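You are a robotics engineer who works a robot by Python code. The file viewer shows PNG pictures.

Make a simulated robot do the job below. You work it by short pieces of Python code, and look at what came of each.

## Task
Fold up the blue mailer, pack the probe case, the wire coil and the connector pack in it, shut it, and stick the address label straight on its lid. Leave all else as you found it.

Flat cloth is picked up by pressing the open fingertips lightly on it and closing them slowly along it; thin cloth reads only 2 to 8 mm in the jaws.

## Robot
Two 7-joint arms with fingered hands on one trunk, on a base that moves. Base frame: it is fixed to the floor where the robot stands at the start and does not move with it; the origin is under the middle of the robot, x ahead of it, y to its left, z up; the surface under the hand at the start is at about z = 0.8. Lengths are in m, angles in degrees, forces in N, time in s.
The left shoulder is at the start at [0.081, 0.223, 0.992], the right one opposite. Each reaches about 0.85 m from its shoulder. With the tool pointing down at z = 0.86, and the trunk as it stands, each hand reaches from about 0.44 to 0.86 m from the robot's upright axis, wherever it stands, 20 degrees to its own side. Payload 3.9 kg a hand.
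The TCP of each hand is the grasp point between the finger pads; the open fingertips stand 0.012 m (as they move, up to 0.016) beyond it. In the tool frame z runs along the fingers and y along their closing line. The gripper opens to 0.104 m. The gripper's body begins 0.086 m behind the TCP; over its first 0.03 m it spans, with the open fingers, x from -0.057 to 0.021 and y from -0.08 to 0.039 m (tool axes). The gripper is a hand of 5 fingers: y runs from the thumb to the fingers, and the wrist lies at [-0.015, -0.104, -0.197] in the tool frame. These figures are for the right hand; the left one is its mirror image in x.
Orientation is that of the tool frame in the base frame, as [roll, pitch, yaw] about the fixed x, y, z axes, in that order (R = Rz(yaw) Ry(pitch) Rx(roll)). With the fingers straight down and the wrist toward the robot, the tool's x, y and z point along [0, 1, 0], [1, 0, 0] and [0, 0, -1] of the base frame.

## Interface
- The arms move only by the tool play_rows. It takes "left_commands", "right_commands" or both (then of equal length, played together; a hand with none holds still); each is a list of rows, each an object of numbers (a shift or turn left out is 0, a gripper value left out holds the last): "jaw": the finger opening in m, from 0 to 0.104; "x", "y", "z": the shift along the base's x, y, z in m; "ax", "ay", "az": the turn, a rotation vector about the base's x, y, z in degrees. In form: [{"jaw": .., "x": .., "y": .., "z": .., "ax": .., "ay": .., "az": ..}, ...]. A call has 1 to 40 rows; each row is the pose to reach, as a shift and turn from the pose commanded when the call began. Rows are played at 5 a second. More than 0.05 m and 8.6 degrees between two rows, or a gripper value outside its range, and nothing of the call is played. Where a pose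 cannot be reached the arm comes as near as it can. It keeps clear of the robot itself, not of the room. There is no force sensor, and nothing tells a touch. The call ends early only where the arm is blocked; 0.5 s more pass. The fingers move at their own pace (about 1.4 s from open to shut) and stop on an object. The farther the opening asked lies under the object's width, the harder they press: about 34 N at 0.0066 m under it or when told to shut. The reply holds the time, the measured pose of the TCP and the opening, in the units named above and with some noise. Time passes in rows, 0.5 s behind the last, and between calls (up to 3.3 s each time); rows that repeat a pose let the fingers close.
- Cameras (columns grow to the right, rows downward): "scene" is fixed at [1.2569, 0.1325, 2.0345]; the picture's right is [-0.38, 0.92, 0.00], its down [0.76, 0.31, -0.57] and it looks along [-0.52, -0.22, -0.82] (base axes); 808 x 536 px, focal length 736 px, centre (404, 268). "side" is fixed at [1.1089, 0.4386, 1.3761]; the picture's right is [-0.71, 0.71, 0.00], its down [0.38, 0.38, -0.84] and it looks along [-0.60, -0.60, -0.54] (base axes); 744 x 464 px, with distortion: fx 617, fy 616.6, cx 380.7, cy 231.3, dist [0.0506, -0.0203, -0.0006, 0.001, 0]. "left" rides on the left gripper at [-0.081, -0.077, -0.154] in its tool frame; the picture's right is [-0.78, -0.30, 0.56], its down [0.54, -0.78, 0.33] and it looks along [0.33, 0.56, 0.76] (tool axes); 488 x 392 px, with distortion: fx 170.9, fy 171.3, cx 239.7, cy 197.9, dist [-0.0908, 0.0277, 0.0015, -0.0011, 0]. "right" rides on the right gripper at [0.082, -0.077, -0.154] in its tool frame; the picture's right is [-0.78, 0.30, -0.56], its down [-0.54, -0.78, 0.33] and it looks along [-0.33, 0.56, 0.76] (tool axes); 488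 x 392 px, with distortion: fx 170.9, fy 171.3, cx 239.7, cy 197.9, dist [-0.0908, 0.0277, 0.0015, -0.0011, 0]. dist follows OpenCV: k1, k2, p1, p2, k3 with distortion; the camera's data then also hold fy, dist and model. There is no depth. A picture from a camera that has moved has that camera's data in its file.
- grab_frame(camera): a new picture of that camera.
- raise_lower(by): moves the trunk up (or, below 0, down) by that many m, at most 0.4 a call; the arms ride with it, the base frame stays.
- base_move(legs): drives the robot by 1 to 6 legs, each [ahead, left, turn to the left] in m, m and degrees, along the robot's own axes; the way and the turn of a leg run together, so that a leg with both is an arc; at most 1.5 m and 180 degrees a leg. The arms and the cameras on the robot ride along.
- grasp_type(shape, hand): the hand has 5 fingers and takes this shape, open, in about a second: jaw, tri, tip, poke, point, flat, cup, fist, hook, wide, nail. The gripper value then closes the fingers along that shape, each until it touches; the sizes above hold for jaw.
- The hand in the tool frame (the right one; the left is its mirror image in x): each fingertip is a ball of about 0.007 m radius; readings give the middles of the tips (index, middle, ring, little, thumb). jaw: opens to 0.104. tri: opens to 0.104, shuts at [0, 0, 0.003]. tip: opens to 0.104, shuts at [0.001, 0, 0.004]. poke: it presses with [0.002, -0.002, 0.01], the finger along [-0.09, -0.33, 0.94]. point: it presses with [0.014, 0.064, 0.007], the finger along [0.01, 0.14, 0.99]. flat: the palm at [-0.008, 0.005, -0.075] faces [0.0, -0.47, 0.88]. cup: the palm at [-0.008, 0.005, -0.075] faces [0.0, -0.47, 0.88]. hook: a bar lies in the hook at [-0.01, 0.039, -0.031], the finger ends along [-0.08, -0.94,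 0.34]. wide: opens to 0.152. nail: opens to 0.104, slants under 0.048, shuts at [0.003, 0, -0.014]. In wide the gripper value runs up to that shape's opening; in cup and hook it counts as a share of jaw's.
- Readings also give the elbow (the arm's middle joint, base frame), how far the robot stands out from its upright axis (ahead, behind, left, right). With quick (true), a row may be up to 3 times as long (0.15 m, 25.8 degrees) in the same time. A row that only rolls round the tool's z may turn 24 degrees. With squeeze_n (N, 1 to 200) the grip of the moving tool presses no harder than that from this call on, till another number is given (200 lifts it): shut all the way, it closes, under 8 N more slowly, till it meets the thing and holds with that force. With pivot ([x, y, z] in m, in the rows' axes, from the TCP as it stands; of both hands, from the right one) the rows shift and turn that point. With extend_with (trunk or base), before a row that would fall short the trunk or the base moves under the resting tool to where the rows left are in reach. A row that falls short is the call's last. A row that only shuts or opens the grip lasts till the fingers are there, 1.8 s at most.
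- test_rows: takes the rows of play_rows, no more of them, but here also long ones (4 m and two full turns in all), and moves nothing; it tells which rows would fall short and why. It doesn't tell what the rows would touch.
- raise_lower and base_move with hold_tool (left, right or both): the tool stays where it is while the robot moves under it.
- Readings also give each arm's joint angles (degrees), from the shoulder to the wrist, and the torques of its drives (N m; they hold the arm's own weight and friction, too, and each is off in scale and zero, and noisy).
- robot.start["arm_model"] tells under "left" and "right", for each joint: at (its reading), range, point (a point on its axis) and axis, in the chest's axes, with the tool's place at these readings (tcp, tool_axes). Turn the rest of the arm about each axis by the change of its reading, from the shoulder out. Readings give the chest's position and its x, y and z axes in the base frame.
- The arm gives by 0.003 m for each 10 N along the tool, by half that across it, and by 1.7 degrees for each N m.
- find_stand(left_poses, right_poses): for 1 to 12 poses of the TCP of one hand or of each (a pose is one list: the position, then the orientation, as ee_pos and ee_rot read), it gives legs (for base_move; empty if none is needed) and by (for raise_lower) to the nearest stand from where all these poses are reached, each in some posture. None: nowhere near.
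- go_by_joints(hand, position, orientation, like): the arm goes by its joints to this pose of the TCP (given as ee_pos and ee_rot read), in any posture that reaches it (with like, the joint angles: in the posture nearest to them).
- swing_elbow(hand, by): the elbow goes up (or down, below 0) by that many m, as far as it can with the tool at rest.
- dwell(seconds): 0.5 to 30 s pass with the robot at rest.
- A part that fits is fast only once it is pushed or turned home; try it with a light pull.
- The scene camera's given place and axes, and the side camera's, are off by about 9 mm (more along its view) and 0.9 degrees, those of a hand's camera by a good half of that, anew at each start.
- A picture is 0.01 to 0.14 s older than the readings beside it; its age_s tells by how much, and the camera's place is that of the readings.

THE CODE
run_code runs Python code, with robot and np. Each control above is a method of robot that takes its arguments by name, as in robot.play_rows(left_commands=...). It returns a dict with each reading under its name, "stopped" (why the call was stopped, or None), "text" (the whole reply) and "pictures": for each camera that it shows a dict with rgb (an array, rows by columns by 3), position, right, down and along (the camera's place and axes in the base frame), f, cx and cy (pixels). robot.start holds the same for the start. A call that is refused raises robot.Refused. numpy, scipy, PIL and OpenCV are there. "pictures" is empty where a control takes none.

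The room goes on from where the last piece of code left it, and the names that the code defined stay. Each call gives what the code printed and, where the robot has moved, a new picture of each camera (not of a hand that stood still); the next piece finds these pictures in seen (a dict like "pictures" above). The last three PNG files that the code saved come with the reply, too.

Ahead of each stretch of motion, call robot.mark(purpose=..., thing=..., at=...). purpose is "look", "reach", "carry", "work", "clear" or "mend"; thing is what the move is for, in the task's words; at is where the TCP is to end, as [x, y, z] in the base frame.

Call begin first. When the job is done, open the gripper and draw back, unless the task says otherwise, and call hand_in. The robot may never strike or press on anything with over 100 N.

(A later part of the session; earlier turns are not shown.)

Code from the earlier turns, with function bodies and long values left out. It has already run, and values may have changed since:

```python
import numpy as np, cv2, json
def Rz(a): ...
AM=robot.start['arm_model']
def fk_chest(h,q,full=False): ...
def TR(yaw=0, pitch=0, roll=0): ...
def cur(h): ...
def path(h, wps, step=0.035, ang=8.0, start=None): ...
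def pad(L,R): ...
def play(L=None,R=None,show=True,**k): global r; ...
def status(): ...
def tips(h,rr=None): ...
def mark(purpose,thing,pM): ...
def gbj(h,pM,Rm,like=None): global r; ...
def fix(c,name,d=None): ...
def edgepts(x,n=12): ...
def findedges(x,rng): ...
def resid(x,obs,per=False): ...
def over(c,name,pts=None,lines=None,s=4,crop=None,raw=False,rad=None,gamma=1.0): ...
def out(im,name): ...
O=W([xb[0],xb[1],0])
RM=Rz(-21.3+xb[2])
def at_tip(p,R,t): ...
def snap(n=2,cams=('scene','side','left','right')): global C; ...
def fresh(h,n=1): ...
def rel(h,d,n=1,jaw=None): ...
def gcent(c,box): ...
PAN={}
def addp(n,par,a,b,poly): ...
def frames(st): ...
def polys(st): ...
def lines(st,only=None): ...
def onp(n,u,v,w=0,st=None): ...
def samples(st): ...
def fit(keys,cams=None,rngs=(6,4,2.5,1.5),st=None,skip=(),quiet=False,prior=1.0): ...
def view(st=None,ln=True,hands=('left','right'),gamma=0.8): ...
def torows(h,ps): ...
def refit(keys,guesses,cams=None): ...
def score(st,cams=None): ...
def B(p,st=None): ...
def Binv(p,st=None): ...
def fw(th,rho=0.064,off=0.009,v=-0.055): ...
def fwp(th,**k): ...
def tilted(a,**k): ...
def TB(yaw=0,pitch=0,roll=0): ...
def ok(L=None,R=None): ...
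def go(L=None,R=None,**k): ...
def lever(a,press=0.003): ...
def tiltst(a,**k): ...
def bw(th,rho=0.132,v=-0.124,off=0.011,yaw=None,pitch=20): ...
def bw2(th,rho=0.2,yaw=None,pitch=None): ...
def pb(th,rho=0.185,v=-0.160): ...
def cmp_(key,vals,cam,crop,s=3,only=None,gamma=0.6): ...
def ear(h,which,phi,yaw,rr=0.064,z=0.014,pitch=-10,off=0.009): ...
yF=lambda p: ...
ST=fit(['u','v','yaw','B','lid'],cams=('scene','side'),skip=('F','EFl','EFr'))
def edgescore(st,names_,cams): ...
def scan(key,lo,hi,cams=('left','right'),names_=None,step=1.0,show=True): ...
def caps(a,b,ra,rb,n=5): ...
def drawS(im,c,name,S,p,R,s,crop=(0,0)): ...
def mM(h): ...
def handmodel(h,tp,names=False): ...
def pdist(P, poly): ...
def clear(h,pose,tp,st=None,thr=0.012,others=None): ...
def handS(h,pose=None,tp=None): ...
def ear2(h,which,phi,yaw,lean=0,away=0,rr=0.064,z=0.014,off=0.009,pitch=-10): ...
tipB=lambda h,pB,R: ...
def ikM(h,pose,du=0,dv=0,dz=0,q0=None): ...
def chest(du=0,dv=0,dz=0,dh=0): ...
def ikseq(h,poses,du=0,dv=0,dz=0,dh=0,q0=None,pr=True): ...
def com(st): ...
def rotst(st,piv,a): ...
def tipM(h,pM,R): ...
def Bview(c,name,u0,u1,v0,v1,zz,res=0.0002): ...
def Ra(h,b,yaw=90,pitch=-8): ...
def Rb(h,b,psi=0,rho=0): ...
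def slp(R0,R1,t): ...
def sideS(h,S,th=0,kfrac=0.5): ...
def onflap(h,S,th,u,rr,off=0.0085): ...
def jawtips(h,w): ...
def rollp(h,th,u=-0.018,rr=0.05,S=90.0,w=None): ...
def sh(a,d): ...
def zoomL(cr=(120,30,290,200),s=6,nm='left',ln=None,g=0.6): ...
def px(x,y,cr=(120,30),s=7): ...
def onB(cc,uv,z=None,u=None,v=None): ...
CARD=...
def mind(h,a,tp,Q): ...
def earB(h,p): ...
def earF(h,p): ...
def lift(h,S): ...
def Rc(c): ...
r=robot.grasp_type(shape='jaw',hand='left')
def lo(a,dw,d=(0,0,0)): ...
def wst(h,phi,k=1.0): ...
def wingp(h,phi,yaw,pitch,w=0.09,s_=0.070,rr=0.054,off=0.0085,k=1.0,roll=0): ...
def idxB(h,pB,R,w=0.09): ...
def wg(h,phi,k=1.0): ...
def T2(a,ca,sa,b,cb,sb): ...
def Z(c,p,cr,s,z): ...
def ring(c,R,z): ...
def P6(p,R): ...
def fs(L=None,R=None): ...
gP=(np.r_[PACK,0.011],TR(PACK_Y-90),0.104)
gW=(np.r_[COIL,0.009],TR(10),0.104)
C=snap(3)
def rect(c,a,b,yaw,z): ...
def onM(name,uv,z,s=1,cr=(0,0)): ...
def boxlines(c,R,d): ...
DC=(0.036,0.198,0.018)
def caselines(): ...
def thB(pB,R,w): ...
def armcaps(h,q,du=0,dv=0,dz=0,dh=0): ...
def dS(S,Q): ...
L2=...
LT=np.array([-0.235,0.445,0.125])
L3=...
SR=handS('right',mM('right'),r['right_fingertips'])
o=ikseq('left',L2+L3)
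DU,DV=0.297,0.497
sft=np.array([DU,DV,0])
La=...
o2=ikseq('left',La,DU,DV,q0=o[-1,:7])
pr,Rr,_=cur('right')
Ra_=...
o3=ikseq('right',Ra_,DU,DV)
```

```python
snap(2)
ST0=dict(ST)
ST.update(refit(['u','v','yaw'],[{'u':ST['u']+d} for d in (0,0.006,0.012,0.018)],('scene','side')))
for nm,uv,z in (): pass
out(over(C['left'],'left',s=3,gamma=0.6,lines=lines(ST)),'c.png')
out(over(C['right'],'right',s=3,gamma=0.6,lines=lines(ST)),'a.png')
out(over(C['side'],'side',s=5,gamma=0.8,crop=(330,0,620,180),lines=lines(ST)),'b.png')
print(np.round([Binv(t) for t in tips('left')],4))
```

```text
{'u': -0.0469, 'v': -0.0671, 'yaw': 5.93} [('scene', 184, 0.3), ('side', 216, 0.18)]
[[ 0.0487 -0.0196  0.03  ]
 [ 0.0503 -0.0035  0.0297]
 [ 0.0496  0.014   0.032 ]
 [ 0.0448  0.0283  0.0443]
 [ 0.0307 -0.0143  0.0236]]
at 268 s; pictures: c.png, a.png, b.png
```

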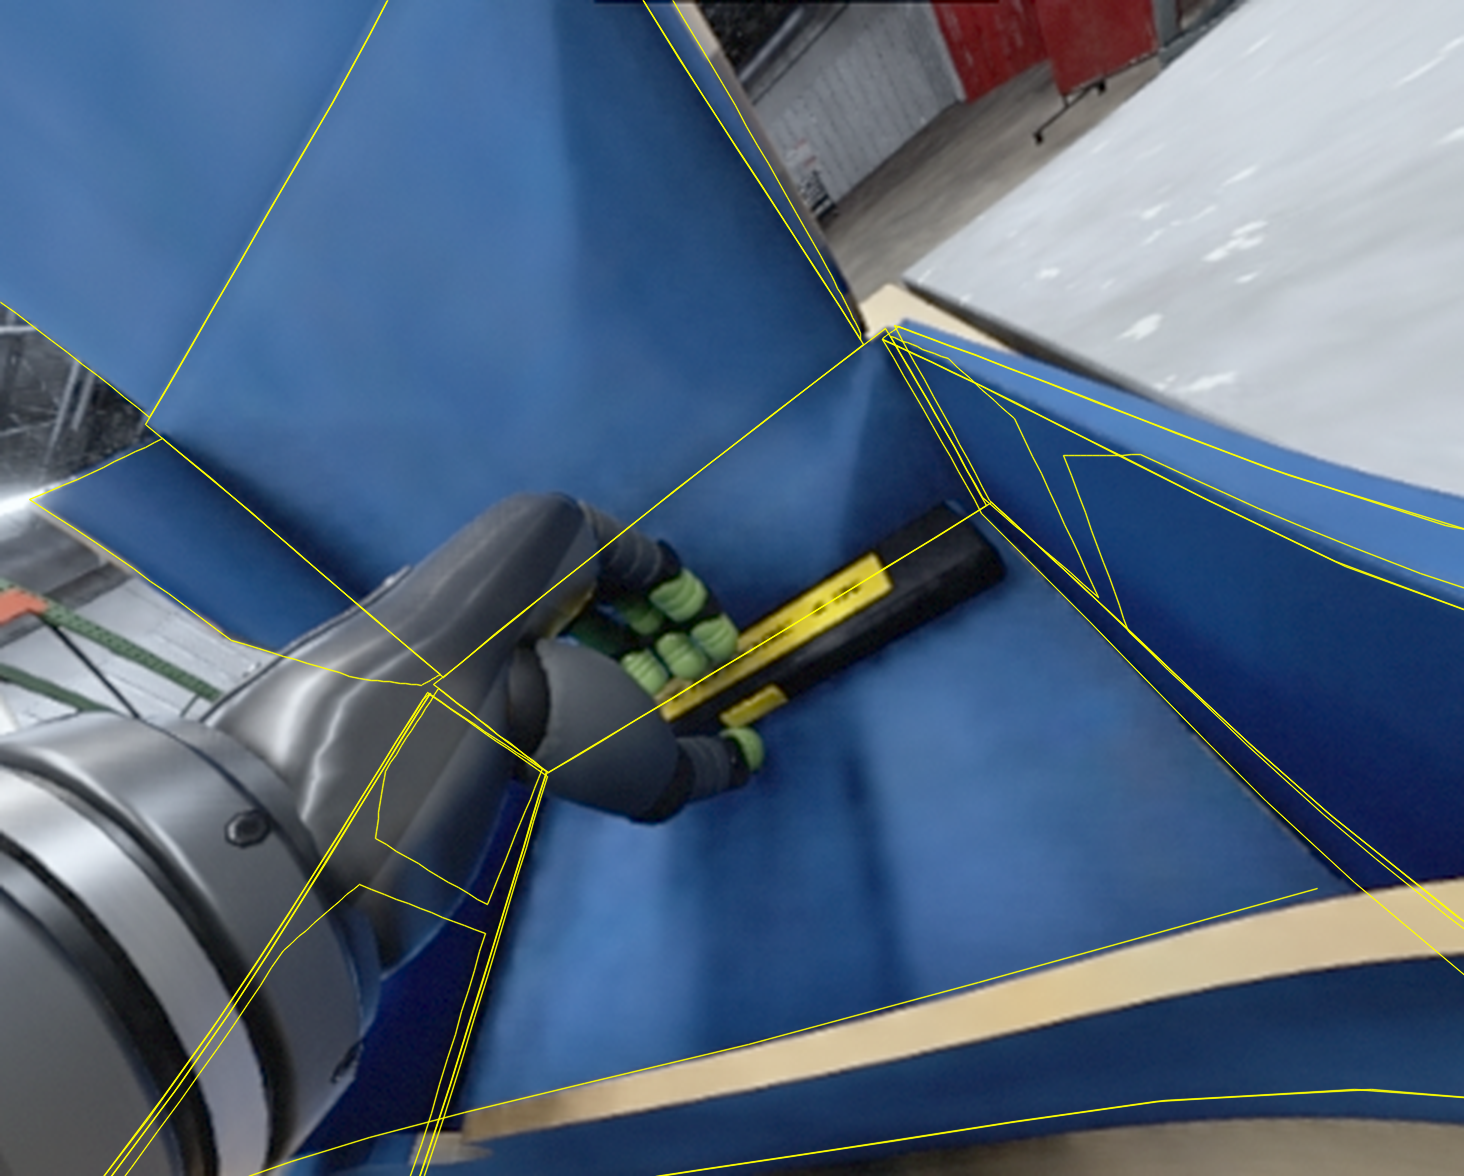

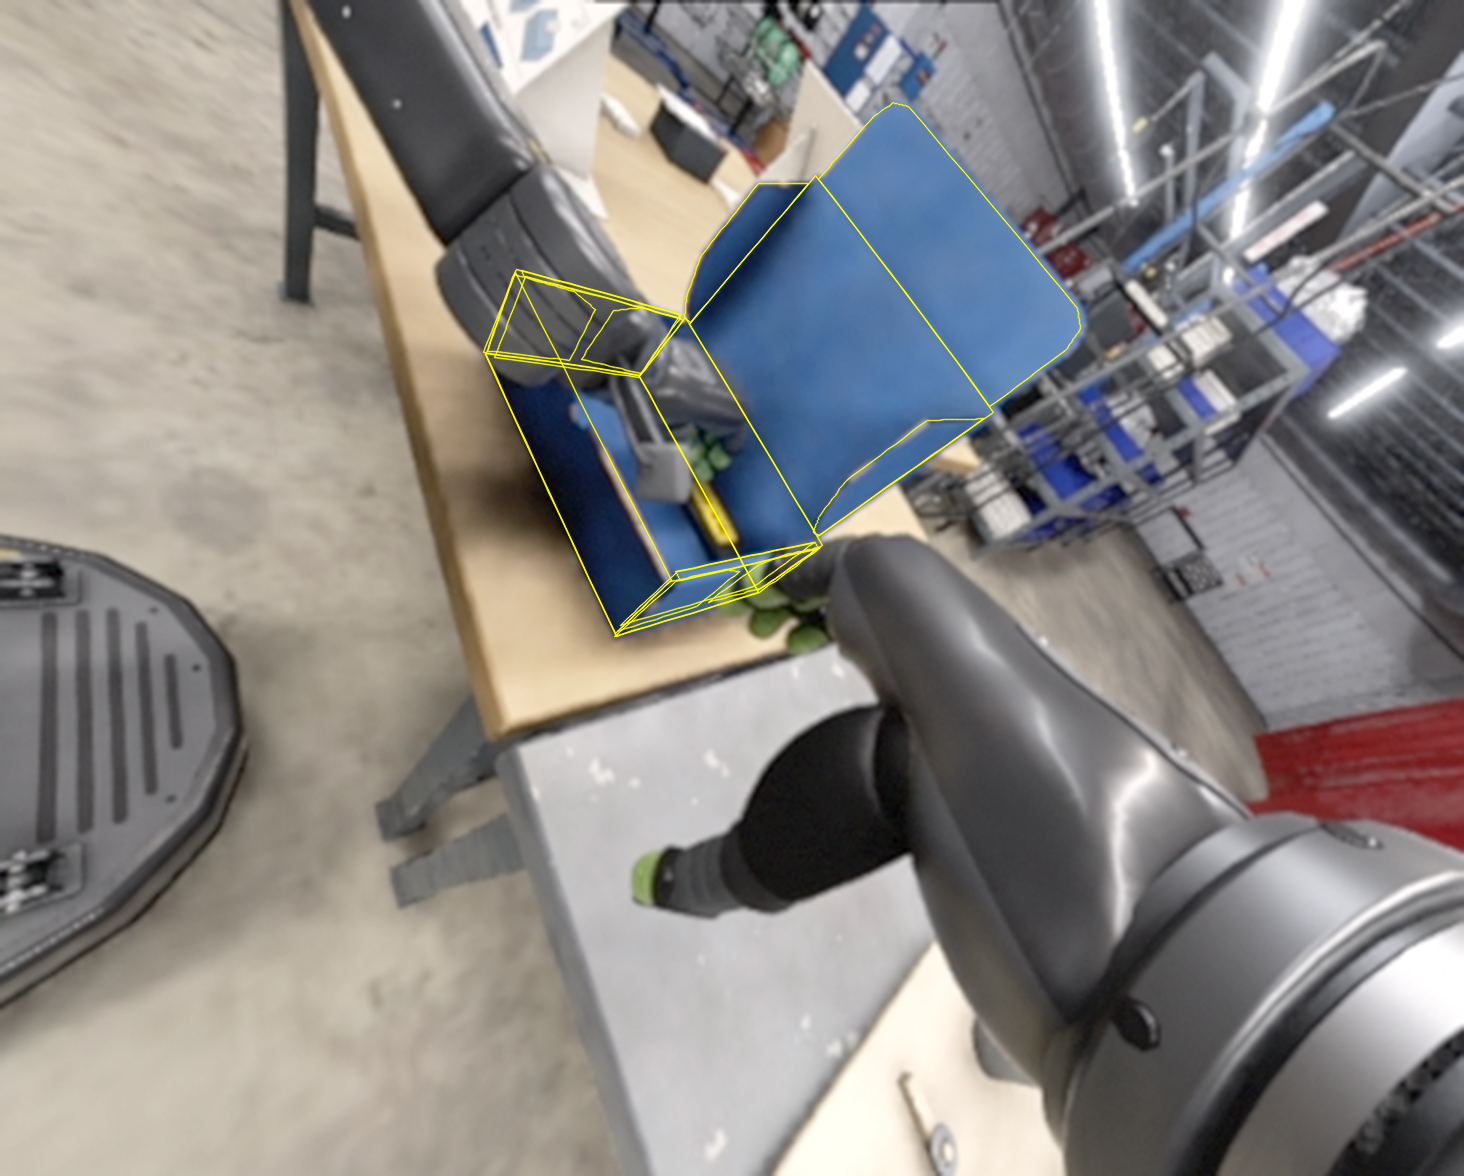

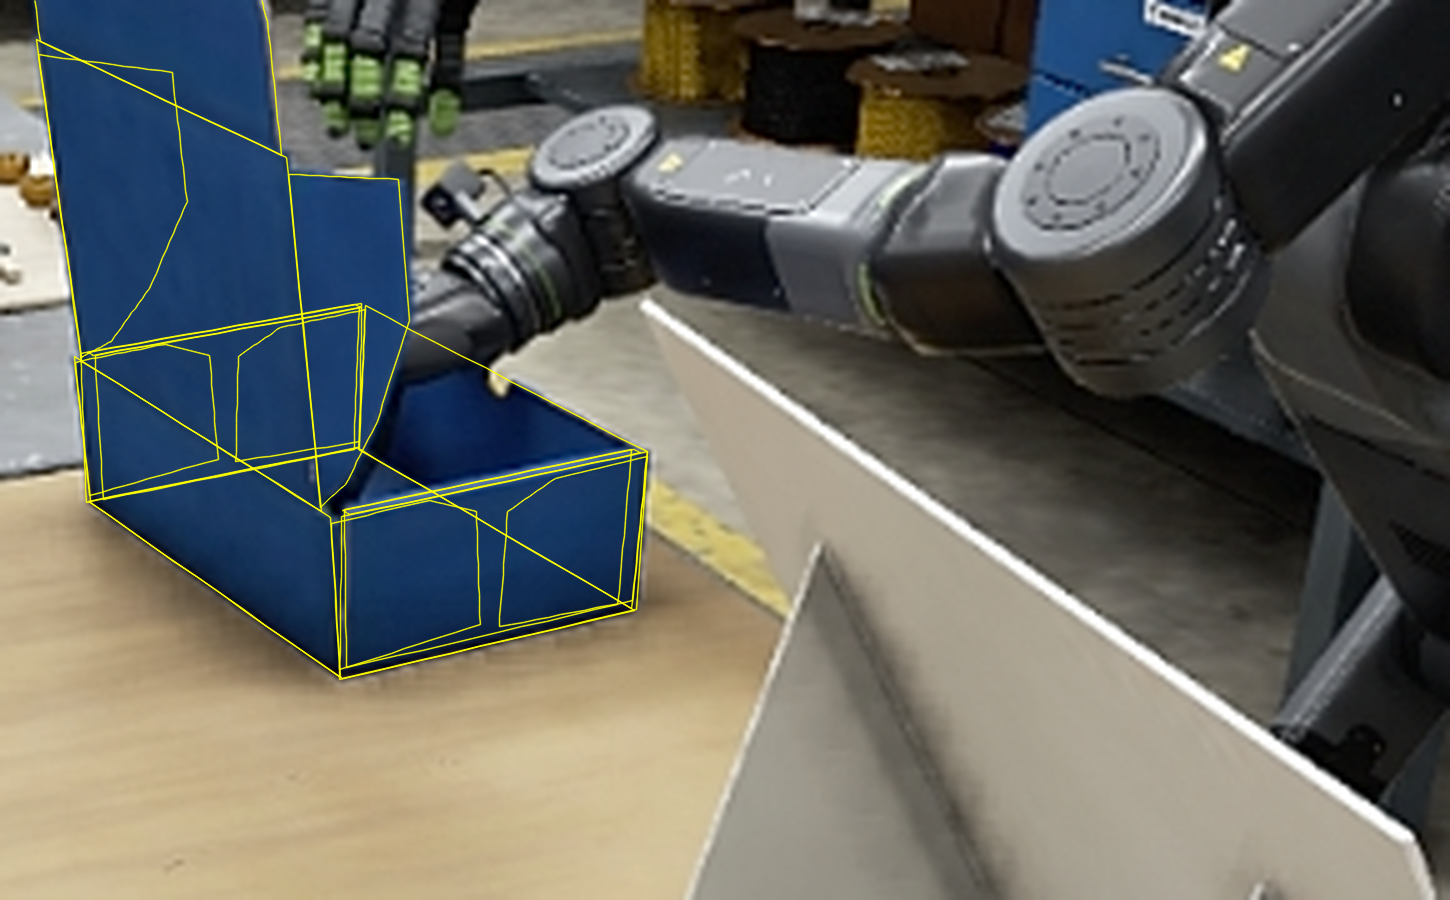

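```python
g=robot.grab_frame(camera='left'); print(g['text'][:1500])
print(np.round(r['left_fingertips'],4))
for nm,uv,z in (('far right top',(945,503),0.018),('near right bottom',(1003,575),0.0),('near right top',(990,545),0.018),('lab far right',(876,553),0.018),('lab near right',(893,583),0.018),('lab near left',(668,720),0.018),('bottom mid',(860,655),0.0)):
    print(nm,np.round(Binv(onM('left',uv,z,3)),4))
cB=B([0.048,-0.012,0.009])
out(over(C['left'],'left',s=8,crop=(190,140,370,270),gamma=0.55,lines=boxlines(cB,Rz(ST['yaw']),DC),pts=tips('left'),rad=0.007),'c.png')
```

```text
taken
[[-0.0059  0.015   0.0021]
 [ 0.0101  0.0164  0.0031]
 [ 0.0276  0.0169  0.0007]
 [ 0.042   0.0183 -0.0124]
 [-0.0005 -0.0039 -0.0004]]
far right top [ 0.0714 -0.1145  0.0175]
near right bottom [ 0.0426 -0.1159 -0.0005]
near right top [ 0.0375 -0.116   0.0175]
lab far right [ 0.0678 -0.0841  0.0175]
lab near right [ 0.0466 -0.0844  0.0175]
lab near left [0.0448 0.0183 0.0175]
bottom mid [ 0.0434 -0.0601 -0.0005]
at 268 s; pictures: c.png
```

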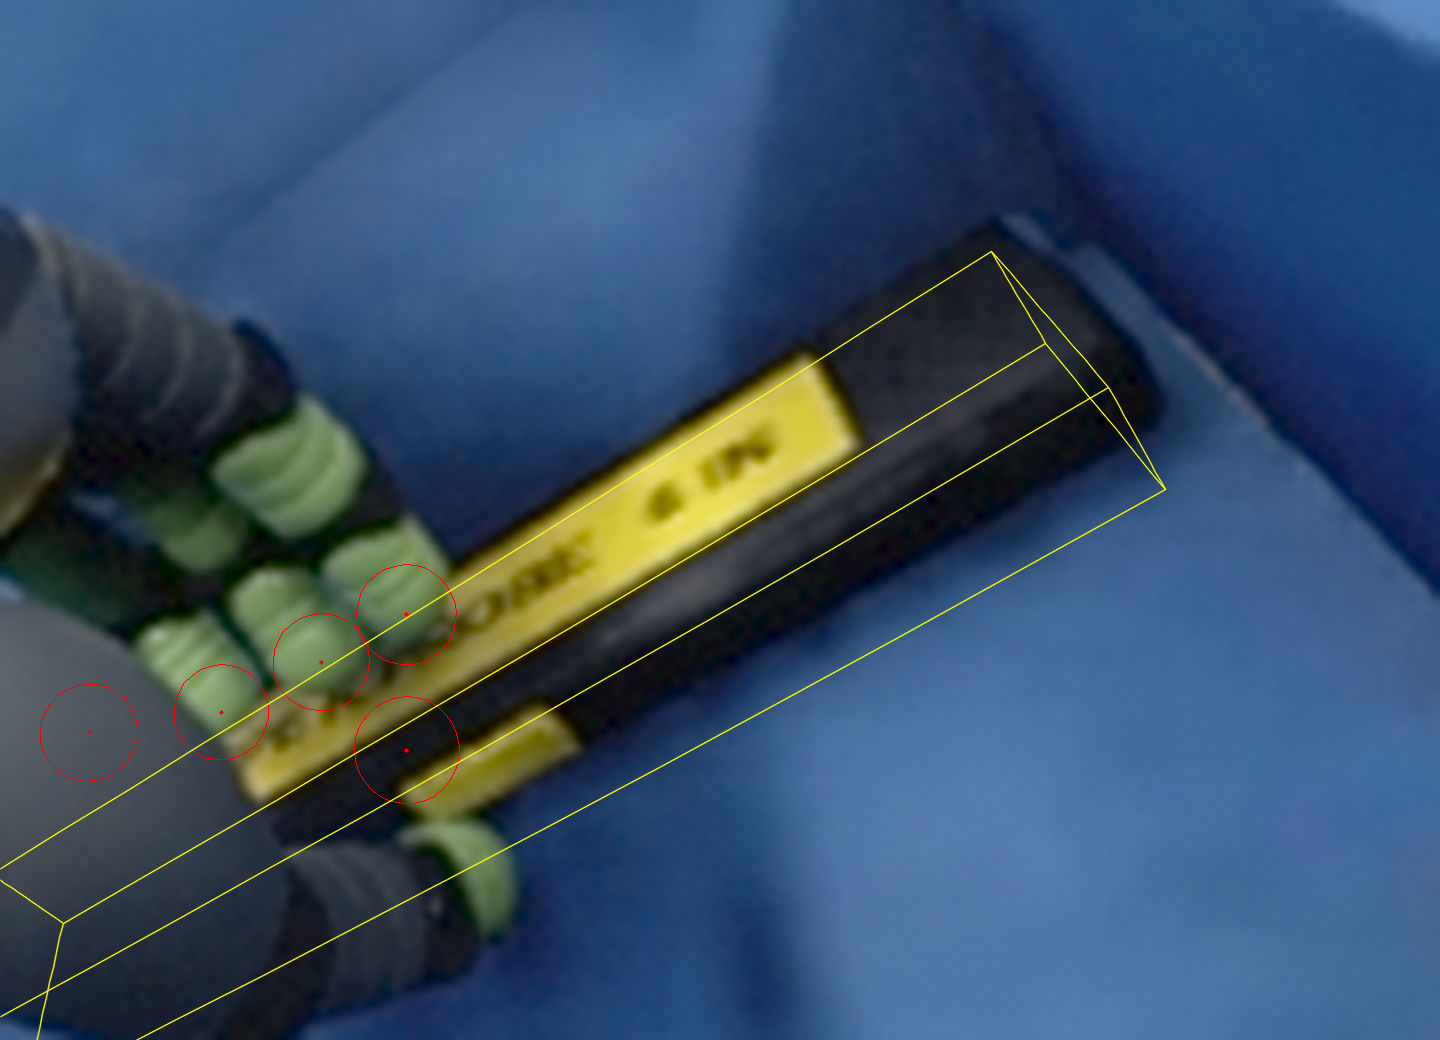

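```python
CASEB=np.array([0.057,-0.016])
L3=path('left',[(B([0.028,-0.014,0.048]),TB(0,21),0.024,-1),(B([0.014,-0.004,0.085]),TB(-4,15),0.028,-1),(B([-0.018,0.015,0.115]),TB(-9,9),0.034,-1),(B([-0.052,0.04,0.128]),TB(-14,4),0.042,-1),([-0.17,0.12,0.13],TR(-22),0.07,0.048),(LT,TR(-50),0.104,0.048)])
for a in L3[:8]:
    t=jawtips('left',a[2]); print(np.round(Binv(a[0]),3),round(a[2],3),clear('left',a,t,thr=0.02,others={'R':SR}))
mark('clear','probe case',LT)
go(L3,None)
snap(2)
ST.update(fit(['u','v','yaw','B','lid'],cams=('scene','side')))
view(hands=('right',))
```

```text
[ 0.028 -0.014  0.048] 0.024 []
[ 0.014 -0.004  0.085] 0.028 []
[-0.018  0.015  0.115] 0.034 []
[-0.052  0.04   0.128] 0.042 []
[-0.065  0.08   0.128] 0.049 []
[-0.078  0.119  0.129] 0.056 []
[-0.09   0.159  0.129] 0.063 []
[-0.103  0.199  0.13 ] 0.07 []
t 271.9 stopped: None
left M [-0.2322, 0.449, 0.1259] err mm [2.8, 4.0, 0.9] deg [-0.1, 0.0, 0.4] w 0.1001 jaw q [43, 103, -66, 108, 131, -41, -68] tau [3.88, 8.79, 6.58, 0.24, 0.46, 0.17, 0.09] elb [-0.6, 0.55, 0.45]
right M [-0.1893, -0.2901, 0.144] err mm [2.4, 1.8, 0.6] deg [-0.0, -0.0, -0.2] w 0.0879 jaw q [69, 92, -86, 124, 99, -29, -26] tau [7.25, 2.93, 6.78, 2.06, 0.57, 0.82, -0.07] elb [-0.57, -0.55, 0.41]
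{'u': -0.0468, 'v': -0.067, 'yaw': 5.89, 'B': (84.9, 62), 'lid': (-0.9, 38)} [('scene', 200, 0.28), ('side', 227, 0.19)]
at 272 s; pictures: scene, left, side, a.png, b.png
```

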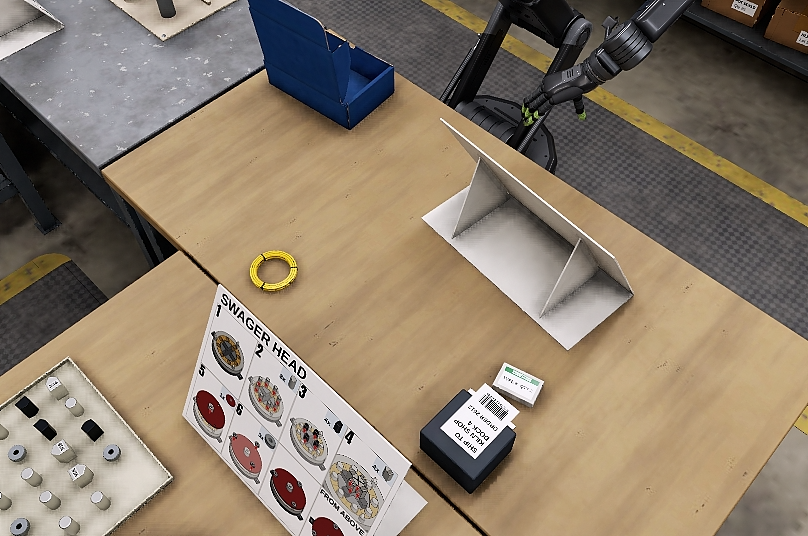

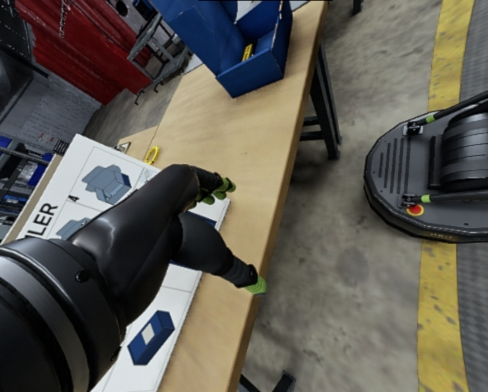

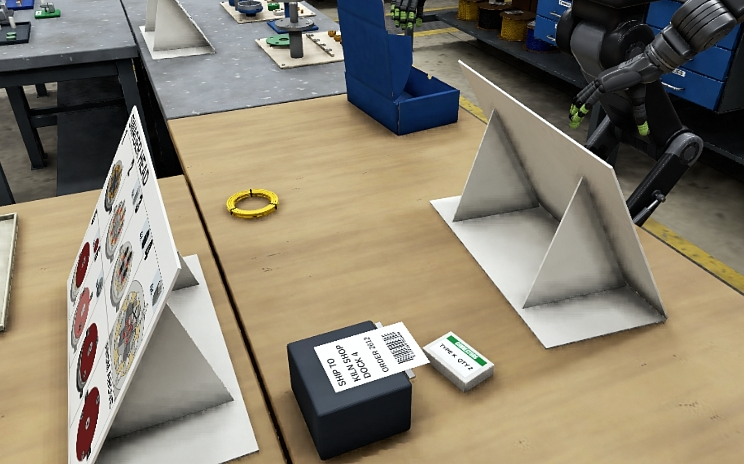

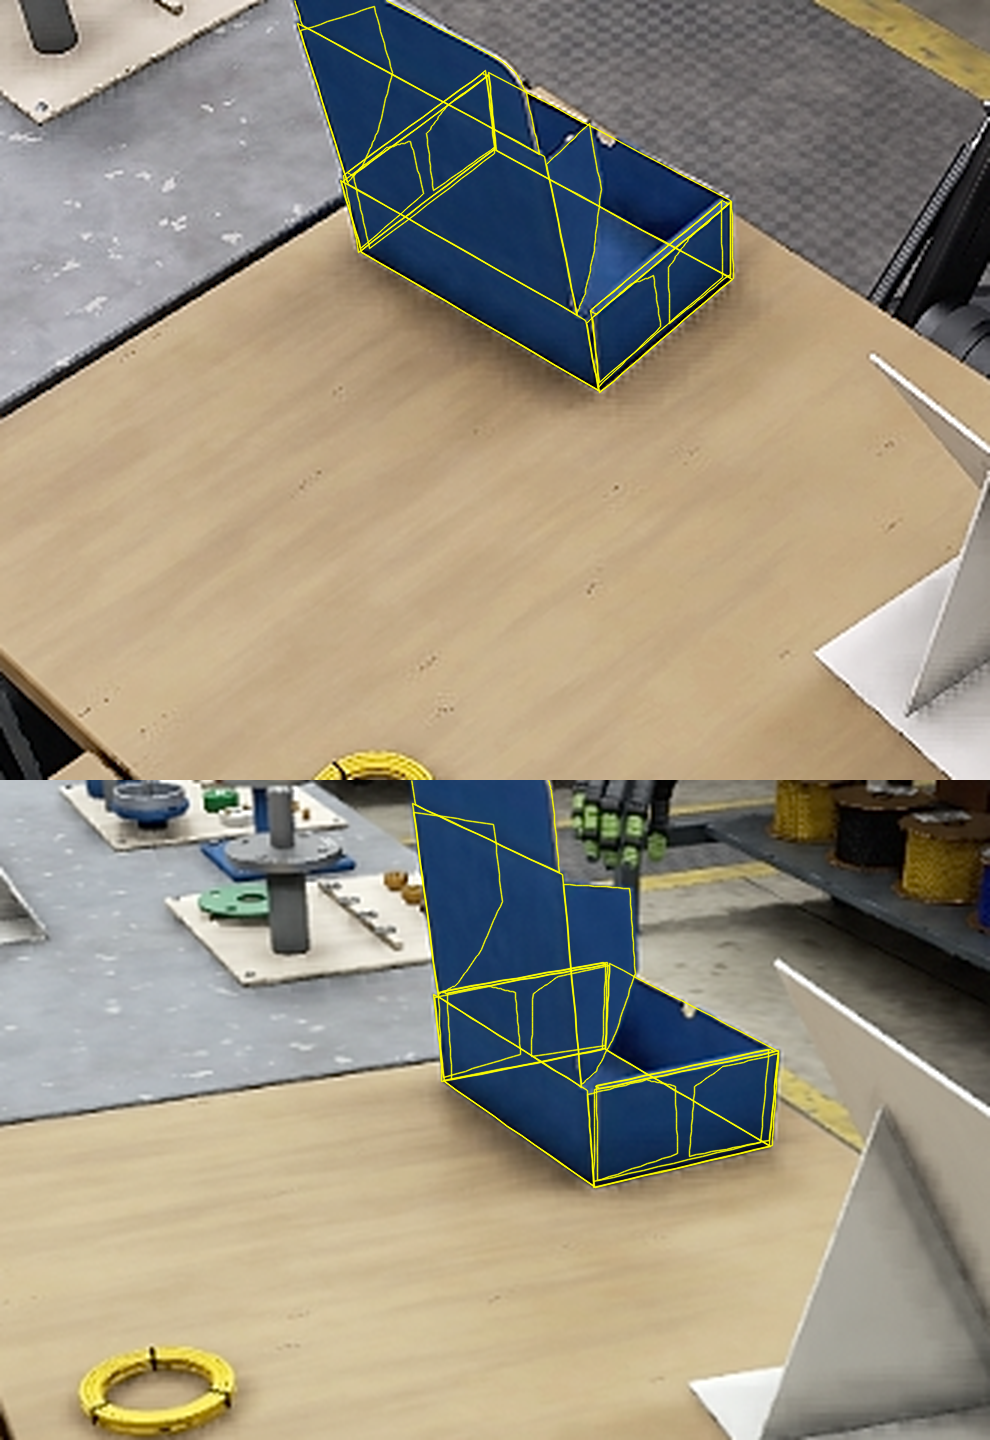

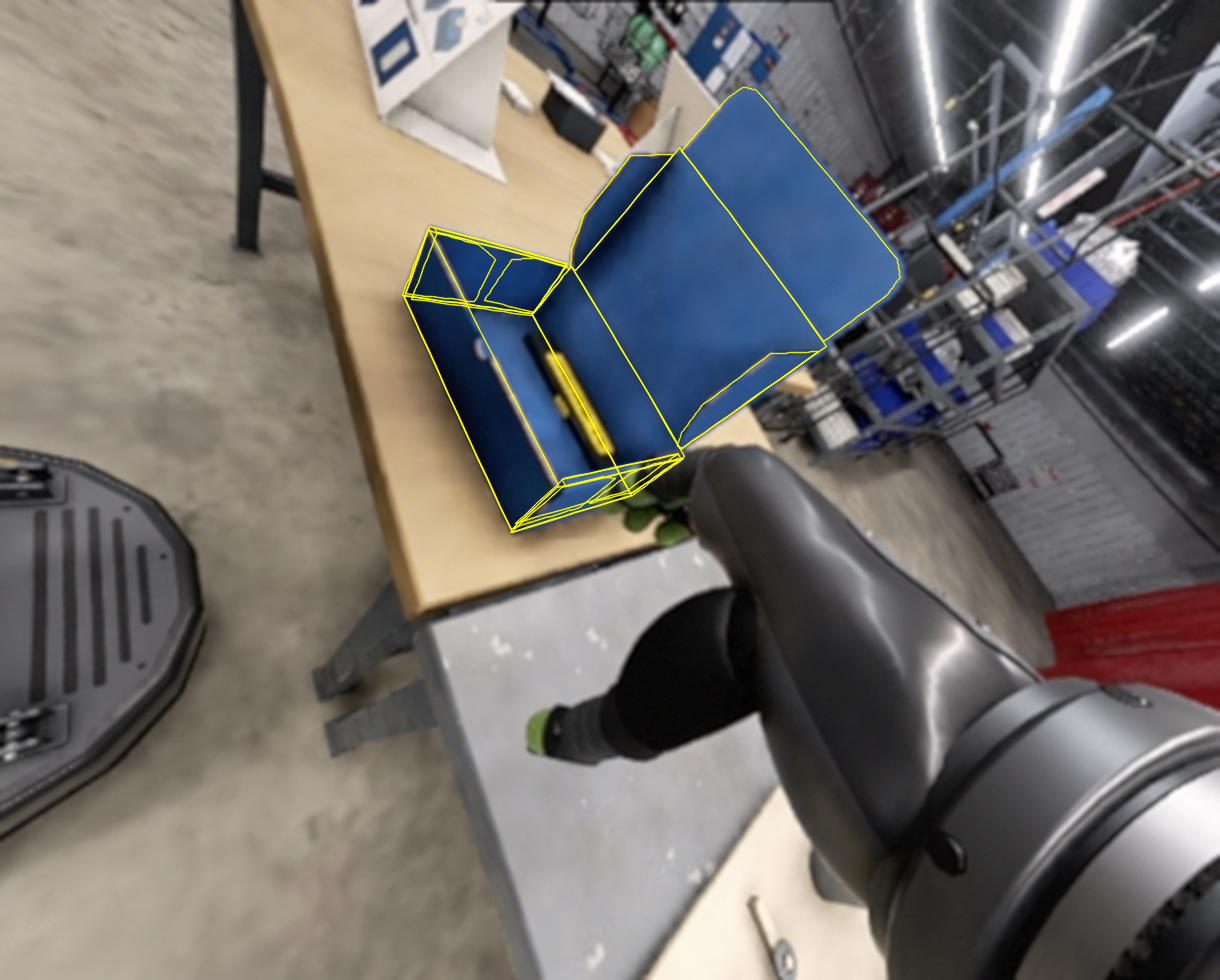

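```python
def dbox(S,st=None):
    Fr=frames(st or ST); best=(9,'')
    for n,(par,a,b,poly) in PAN.items():
        R,t=Fr[n]; d=pdist((S[:,:3]-t)@R,poly)-S[:,3]
        if d.min()<best[0]: best=(d.min(),n)
    return '%s %.3f'%(best[1],best[0])
def trip(ds,qs=None,hs=None):
    for d in ds:
        o=[]
        for h in('left','right'):
            A=armcaps(h,r[h+'_joint angles'],d[0],d[1]); H=handS(h,mM(h),r[h+'_fingertips']).copy(); H[:,:2]+=d
            o.append('%s arm: %s card %.3f hand: %s card %.3f'%(h[0],dbox(A),dS(A,CARD),dbox(H),dS(H,CARD)))
        print(np.round(d,3),' | '.join(o))
for DU,DV in((0.297,0.497),(0.297,0.53)):
    m1=np.array([0.04,DV-0.03]); trip([m1*k for k in(0.4,0.7,1)]+[m1+(np.array([DU,DV])-m1)*k for k in(0.3,0.6,0.8,1)])
    sft=np.array([DU,DV,0]); pr,Rr,_=cur('right')
    Ra_=path('right',[([0.33,0.25,0.08],TR(14),0.104,0.048),([0.4025,0.2516,0.045],TR(10),0.104),([0.4025,0.2516,0.009],TR(10),0.104)],start=(pr+sft,Rr,0.09))
    o3=ikseq('right',Ra_,DU,DV)
    for a,q in zip(Ra_,o3):
        A=armcaps('right',q[:7],DU,DV); print(np.round(a[0],3),np.round(q).astype(int),'hand %.3f arm %.3f'%(mind('right',a,jawtips('right',0.104),CARD),dS(A,CARD)),dbox(A),np.round(A[8,:3],2))
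```

```text
[0.016 0.187] l arm: Sl 0.557 card 0.253 hand: Sl 0.527 card 0.121 | r arm: F 0.189 card 0.577 hand: F 0.063 card 0.449
[0.028 0.327] l arm: Sl 0.642 card 0.253 hand: Sl 0.664 card 0.121 | r arm: F 0.178 card 0.447 hand: Kl 0.061 card 0.311
[0.04  0.467] l arm: Sl 0.742 card 0.289 hand: Sl 0.802 card 0.139 | r arm: Wl 0.163 card 0.325 hand: Sl 0.098 card 0.178
[0.117 0.476] l arm: Sl 0.719 card 0.240 hand: Sl 0.803 card 0.095 | r arm: Wl 0.102 card 0.278 hand: Wl 0.094 card 0.146
[0.194 0.485] l arm: Sl 0.703 card 0.200 hand: Sl 0.806 card 0.070 | r arm: Wl 0.063 card 0.240 hand: Wl 0.068 card 0.137
[0.246 0.491] l arm: T 0.694 card 0.181 hand: Sl 0.812 card 0.079 | r arm: T 0.036 card 0.221 hand: T 0.042 card 0.143
[0.297 0.497] l arm: T 0.678 card 0.170 hand: Sl 0.821 card 0.099 | r arm: T 0.009 card 0.210 hand: T 0.012 card 0.158
right max err 0 mm 0.0 deg qmin [69, 31, -85, 54, 59, -47, -6] qmax [73, 83, -83, 119, 83, -31, 32]
[0.15  0.214 0.131] [ 70  83 -85 119  83 -31  -6   0   0] hand 0.151 arm 0.195 T 0.006 [-0.18 -0.05  0.39]
[0.195 0.223 0.118] [ 70  74 -85 113  72 -35  10   0   0] hand 0.124 arm 0.187 T -0.000 [-0.14 -0.03  0.37]
[0.24  0.232 0.105] [ 71  66 -84 106  65 -40  20   0   0] hand 0.119 arm 0.188 T -0.007 [-0.1  -0.01  0.36]
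[0.285 0.241 0.093] [ 72  57 -84  96  61 -44  27   0   0] hand 0.139 arm 0.187 T -0.011 [-0.05  0.01  0.34]
[0.33 0.25 0.08] [ 73  48 -84  85  59 -47  32   0   0] hand 0.179 arm 0.192 T -0.007 [-0.02  0.05  0.33]
[0.354 0.251 0.068] [ 73  44 -84  77  60 -46  30   0   0] hand 0.204 arm 0.196 T -0.010 [-0.    0.06  0.33]
[0.378 0.251 0.057] [ 72  39 -84  69  61 -44  27   0   0] hand 0.230 arm 0.196 T -0.001 [0.01 0.09 0.32]
[0.402 0.252 0.045] [ 72  34 -83  59  64 -42  23   0   0] hand 0.252 arm 0.190 T 0.006 [0.03 0.11 0.31]
[0.402 0.252 0.027] [ 71  33 -83  57  64 -40  22   0   0] hand 0.254 arm 0.187 T 0.008 [0.03 0.12 0.31]
[0.402 0.252 0.009] [ 69  31 -84  54  64 -38  21   0   0] hand 0.257 arm 0.183 T 0.012 [0.03 0.12 0.3 ]
[0.016 0.2  ] l arm: Sl 0.565 card 0.254 hand: Sl 0.540 card 0.122 | r arm: F 0.188 card 0.565 hand: F 0.063 card 0.436
[0.028 0.35 ] l arm: Sl 0.658 card 0.257 hand: Sl 0.687 card 0.123 | r arm: Wl 0.175 card 0.427 hand: Kl 0.067 card 0.289
[0.04 0.5 ] l arm: Sl 0.769 card 0.307 hand: Sl 0.835 card 0.159 | r arm: Wl 0.174 card 0.300 hand: Sl 0.126 card 0.151
[0.117 0.509] l arm: Sl 0.747 card 0.262 hand: Sl 0.836 card 0.119 | r arm: Wl 0.119 card 0.250 hand: Wl 0.121 card 0.114
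[0.194 0.518] l arm: Sl 0.732 card 0.227 hand: Sl 0.839 card 0.103 | r arm: Wl 0.086 card 0.209 hand: Wl 0.096 card 0.105
[0.246 0.524] l arm: T 0.724 card 0.211 hand: Sl 0.845 card 0.112 | r arm: T 0.061 card 0.189 hand: T 0.064 card 0.113
[0.297 0.53 ] l arm: T 0.708 card 0.202 hand: Sl 0.854 card 0.129 | r arm: T 0.035 card 0.177 hand: T 0.039 card 0.129
right max err 0 mm 0.0 deg qmin [69, 34, -86, 52, 63, -45, -8] qmax [73, 84, -84, 119, 86, -31, 26]
[0.15  0.24  0.131] [ 70  84 -86 119  86 -31  -8   0   0] hand 0.125 arm 0.169 T 0.028 [-0.19 -0.01  0.39]
[0.195 0.243 0.118] [ 71  76 -85 112  76 -34   5   0   0] hand 0.104 arm 0.168 T 0.020 [-0.14 -0.    0.37]
[0.24  0.245 0.105] [ 71  68 -85 104  69 -38  15   0   0] hand 0.108 arm 0.176 T 0.011 [-0.1   0.01  0.36]
[0.285 0.248 0.093] [ 72  60 -84  95  65 -42  22   0   0] hand 0.136 arm 0.182 T 0.006 [-0.07  0.04  0.35]
[0.33 0.25 0.08] [ 73  51 -85  83  63 -45  26   0   0] hand 0.179 arm 0.187 T 0.009 [-0.03  0.07  0.34]
[0.354 0.251 0.068] [ 73  46 -85  76  64 -43  24   0   0] hand 0.204 arm 0.189 T 0.010 [-0.01  0.09  0.33]
[0.378 0.251 0.057] [ 73  42 -84  67  66 -42  21   0   0] hand 0.230 arm 0.187 T 0.018 [0.01 0.11 0.32]
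[0.402 0.252 0.045] [ 72  36 -84  57  69 -40  17   0   0] hand 0.252 arm 0.178 T 0.027 [0.02 0.13 0.32]
[0.402 0.252 0.027] [ 71  35 -84  55  69 -38  16   0   0] hand 0.254 arm 0.172 T 0.030 [0.02 0.14 0.31]
[0.402 0.252 0.009] [ 69  34 -84  52  70 -36  14   0   0] hand 0.257 arm 0.166 T 0.035 [0.02 0.14 0.3 ]
at 272 s; pictures: none, as the robot has not moved
```

```python
def dboxv(S,st=None):
    Fr=frames(st or ST); return min((pdist((S[:,:3]-Fr[n][1])@Fr[n][0],PAN[n][3])-S[:,3]).min() for n in PAN)
for DU,DV,yw in((0.297,0.56,10),(0.297,0.58,10),(0.297,0.58,-15),(0.31,0.58,-15),(0.31,0.60,-15),(0.31,0.58,-30)):
    m1=np.array([0.04,DV-0.03]); 
    H0=handS('right',mM('right'),r['right_fingertips']); tc=[];tb=[]
    for k in np.linspace(0,1,8):
        d=m1+(np.array([DU,DV])-m1)*k; H=H0.copy(); H[:,:2]+=d; tc.append(dS(H,CARD)); tb.append(min(dboxv(H),dboxv(armcaps('right',r['right_joint angles'],*d))))
    sft=np.array([DU,DV,0]); pr,Rr,_=cur('right')
    Ra_=path('right',[([0.22,0.285,0.12],TR(35),0.104,0.048),([0.34,0.265,0.08],TR(yw+10),0.104,0.048),([0.4025,0.2516,0.045],TR(yw),0.104),([0.4025,0.2516,0.009],TR(yw),0.104)],start=(pr+sft,Rr,0.09))
    o3=ikseq('right',Ra_,DU,DV)
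    print(DU,DV,yw,'drive card %.3f box %.3f | reach: hand-card %.3f arm-card %.3f arm-box %.3f'%(min(tc),min(tb),min(mind('right',a,jawtips('right',0.104),CARD) for a in Ra_),min(dS(armcaps('right',q[:7],DU,DV),CARD) for q in o3),min(dboxv(armcaps('right',q[:7],DU,DV)) for q in o3)))
```

```text
right max err 0 mm 0.0 deg qmin [70, 35, -85, 49, 74, -44, -12] qmax [75, 84, -84, 119, 88, -34, 12]
0.297 0.56 10 drive card 0.075 box 0.062 | reach: hand-card 0.073 arm-card 0.134 arm-box 0.026
right max err 0 mm 0.0 deg qmin [70, 36, -85, 47, 77, -43, -14] qmax [75, 84, -84, 119, 90, -34, 7]
0.297 0.58 10 drive card 0.055 box 0.079 | reach: hand-card 0.067 arm-card 0.123 arm-box 0.038
right max err 0 mm 0.0 deg qmin [69, 35, -85, 54, 50, -52, -14] qmax [75, 84, -83, 119, 90, -34, 50]
0.297 0.58 -15 drive card 0.055 box 0.079 | reach: hand-card 0.067 arm-card 0.123 arm-box 0.045
right max err 0 mm 0.0 deg qmin [68, 38, -85, 59, 47, -53, -14] qmax [74, 85, -83, 120, 90, -33, 53]
0.31 0.58 -15 drive card 0.057 box 0.073 | reach: hand-card 0.068 arm-card 0.125 arm-box 0.041
right max err 0 mm 0.0 deg qmin [68, 39, -85, 57, 50, -51, -16] qmax [74, 86, -83, 119, 92, -33, 50]
0.31 0.6 -15 drive card 0.038 box 0.090 | reach: hand-card 0.061 arm-card 0.113 arm-box 0.053
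right max err 0 mm 0.0 deg qmin [68, 34, -85, 58, 40, -63, -14] qmax [74, 85, -81, 120, 90, -33, 70]
0.31 0.58 -30 drive card 0.057 box 0.073 | reach: hand-card 0.068 arm-card 0.117 arm-box 0.043
at 272 s; pictures: none, as the robot has not moved
```

```python
out(over(C['left'],'left',s=3,gamma=0.7),'c.png')
for uv in((285,378),(270,390),(330,155),(365,165),(420,238)): print(uv,np.round(onM('left',uv,-0.803),3))
```

```text
(285, 378) [-0.121  1.112 -0.803]
(270, 390) [-0.06   1.211 -0.803]
(330, 155) [-0.11  -0.199 -0.803]
(365, 165) [-0.316 -0.127 -0.803]
(420, 238) [-0.571  0.247 -0.803]
at 272 s; pictures: c.png
```

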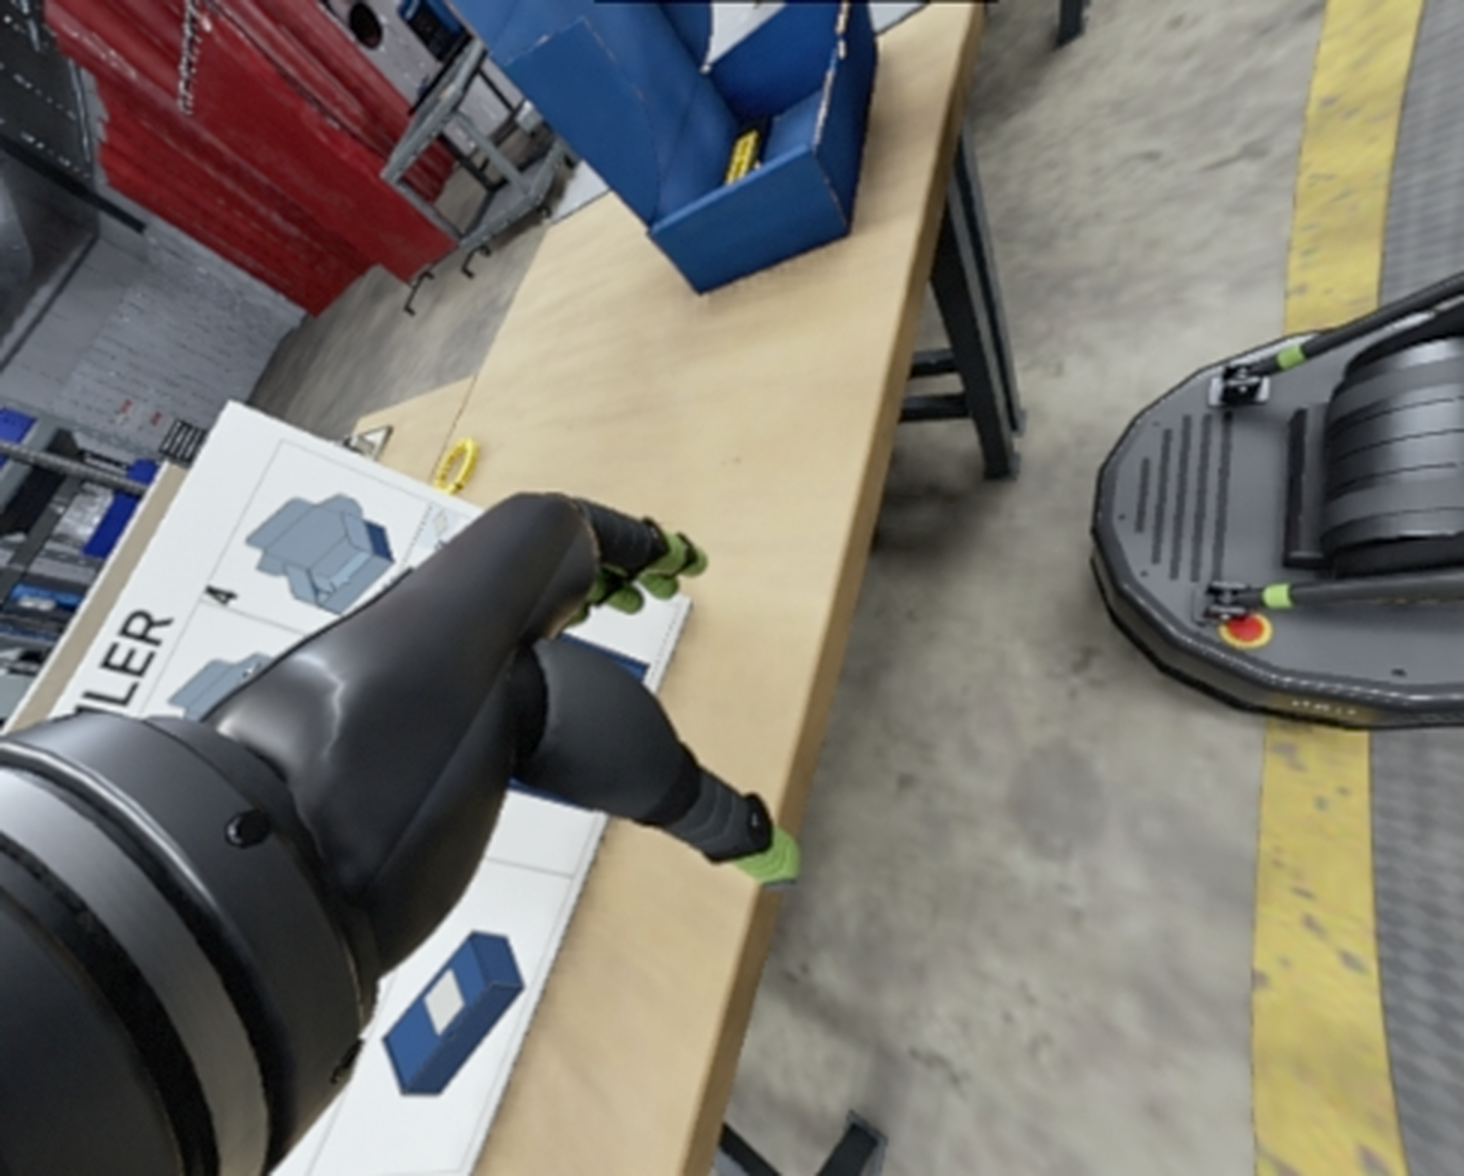

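```python
cs=fix(C['side'],'side'); Lg=[]
for v in(-0.08,0.09):
    for z in(0.0,0.1,0.2,-0.1,-0.2): Lg.append([[-0.75,v,z],[-0.45,v,z]])
    for u in(-0.587,-0.5): Lg.append([[u,v,-0.25],[u,v,0.25]])
out(over(C['side'],'side',s=5,gamma=0.55,crop=(500,0,744,240),lines=Lg[7:]),'a.png')
out(over(C['scene'],'scene',s=5,gamma=0.55,crop=(420,0,664,200),lines=Lg[7:]),'b.png')
```

```text
at 272 s; pictures: a.png, b.png
```

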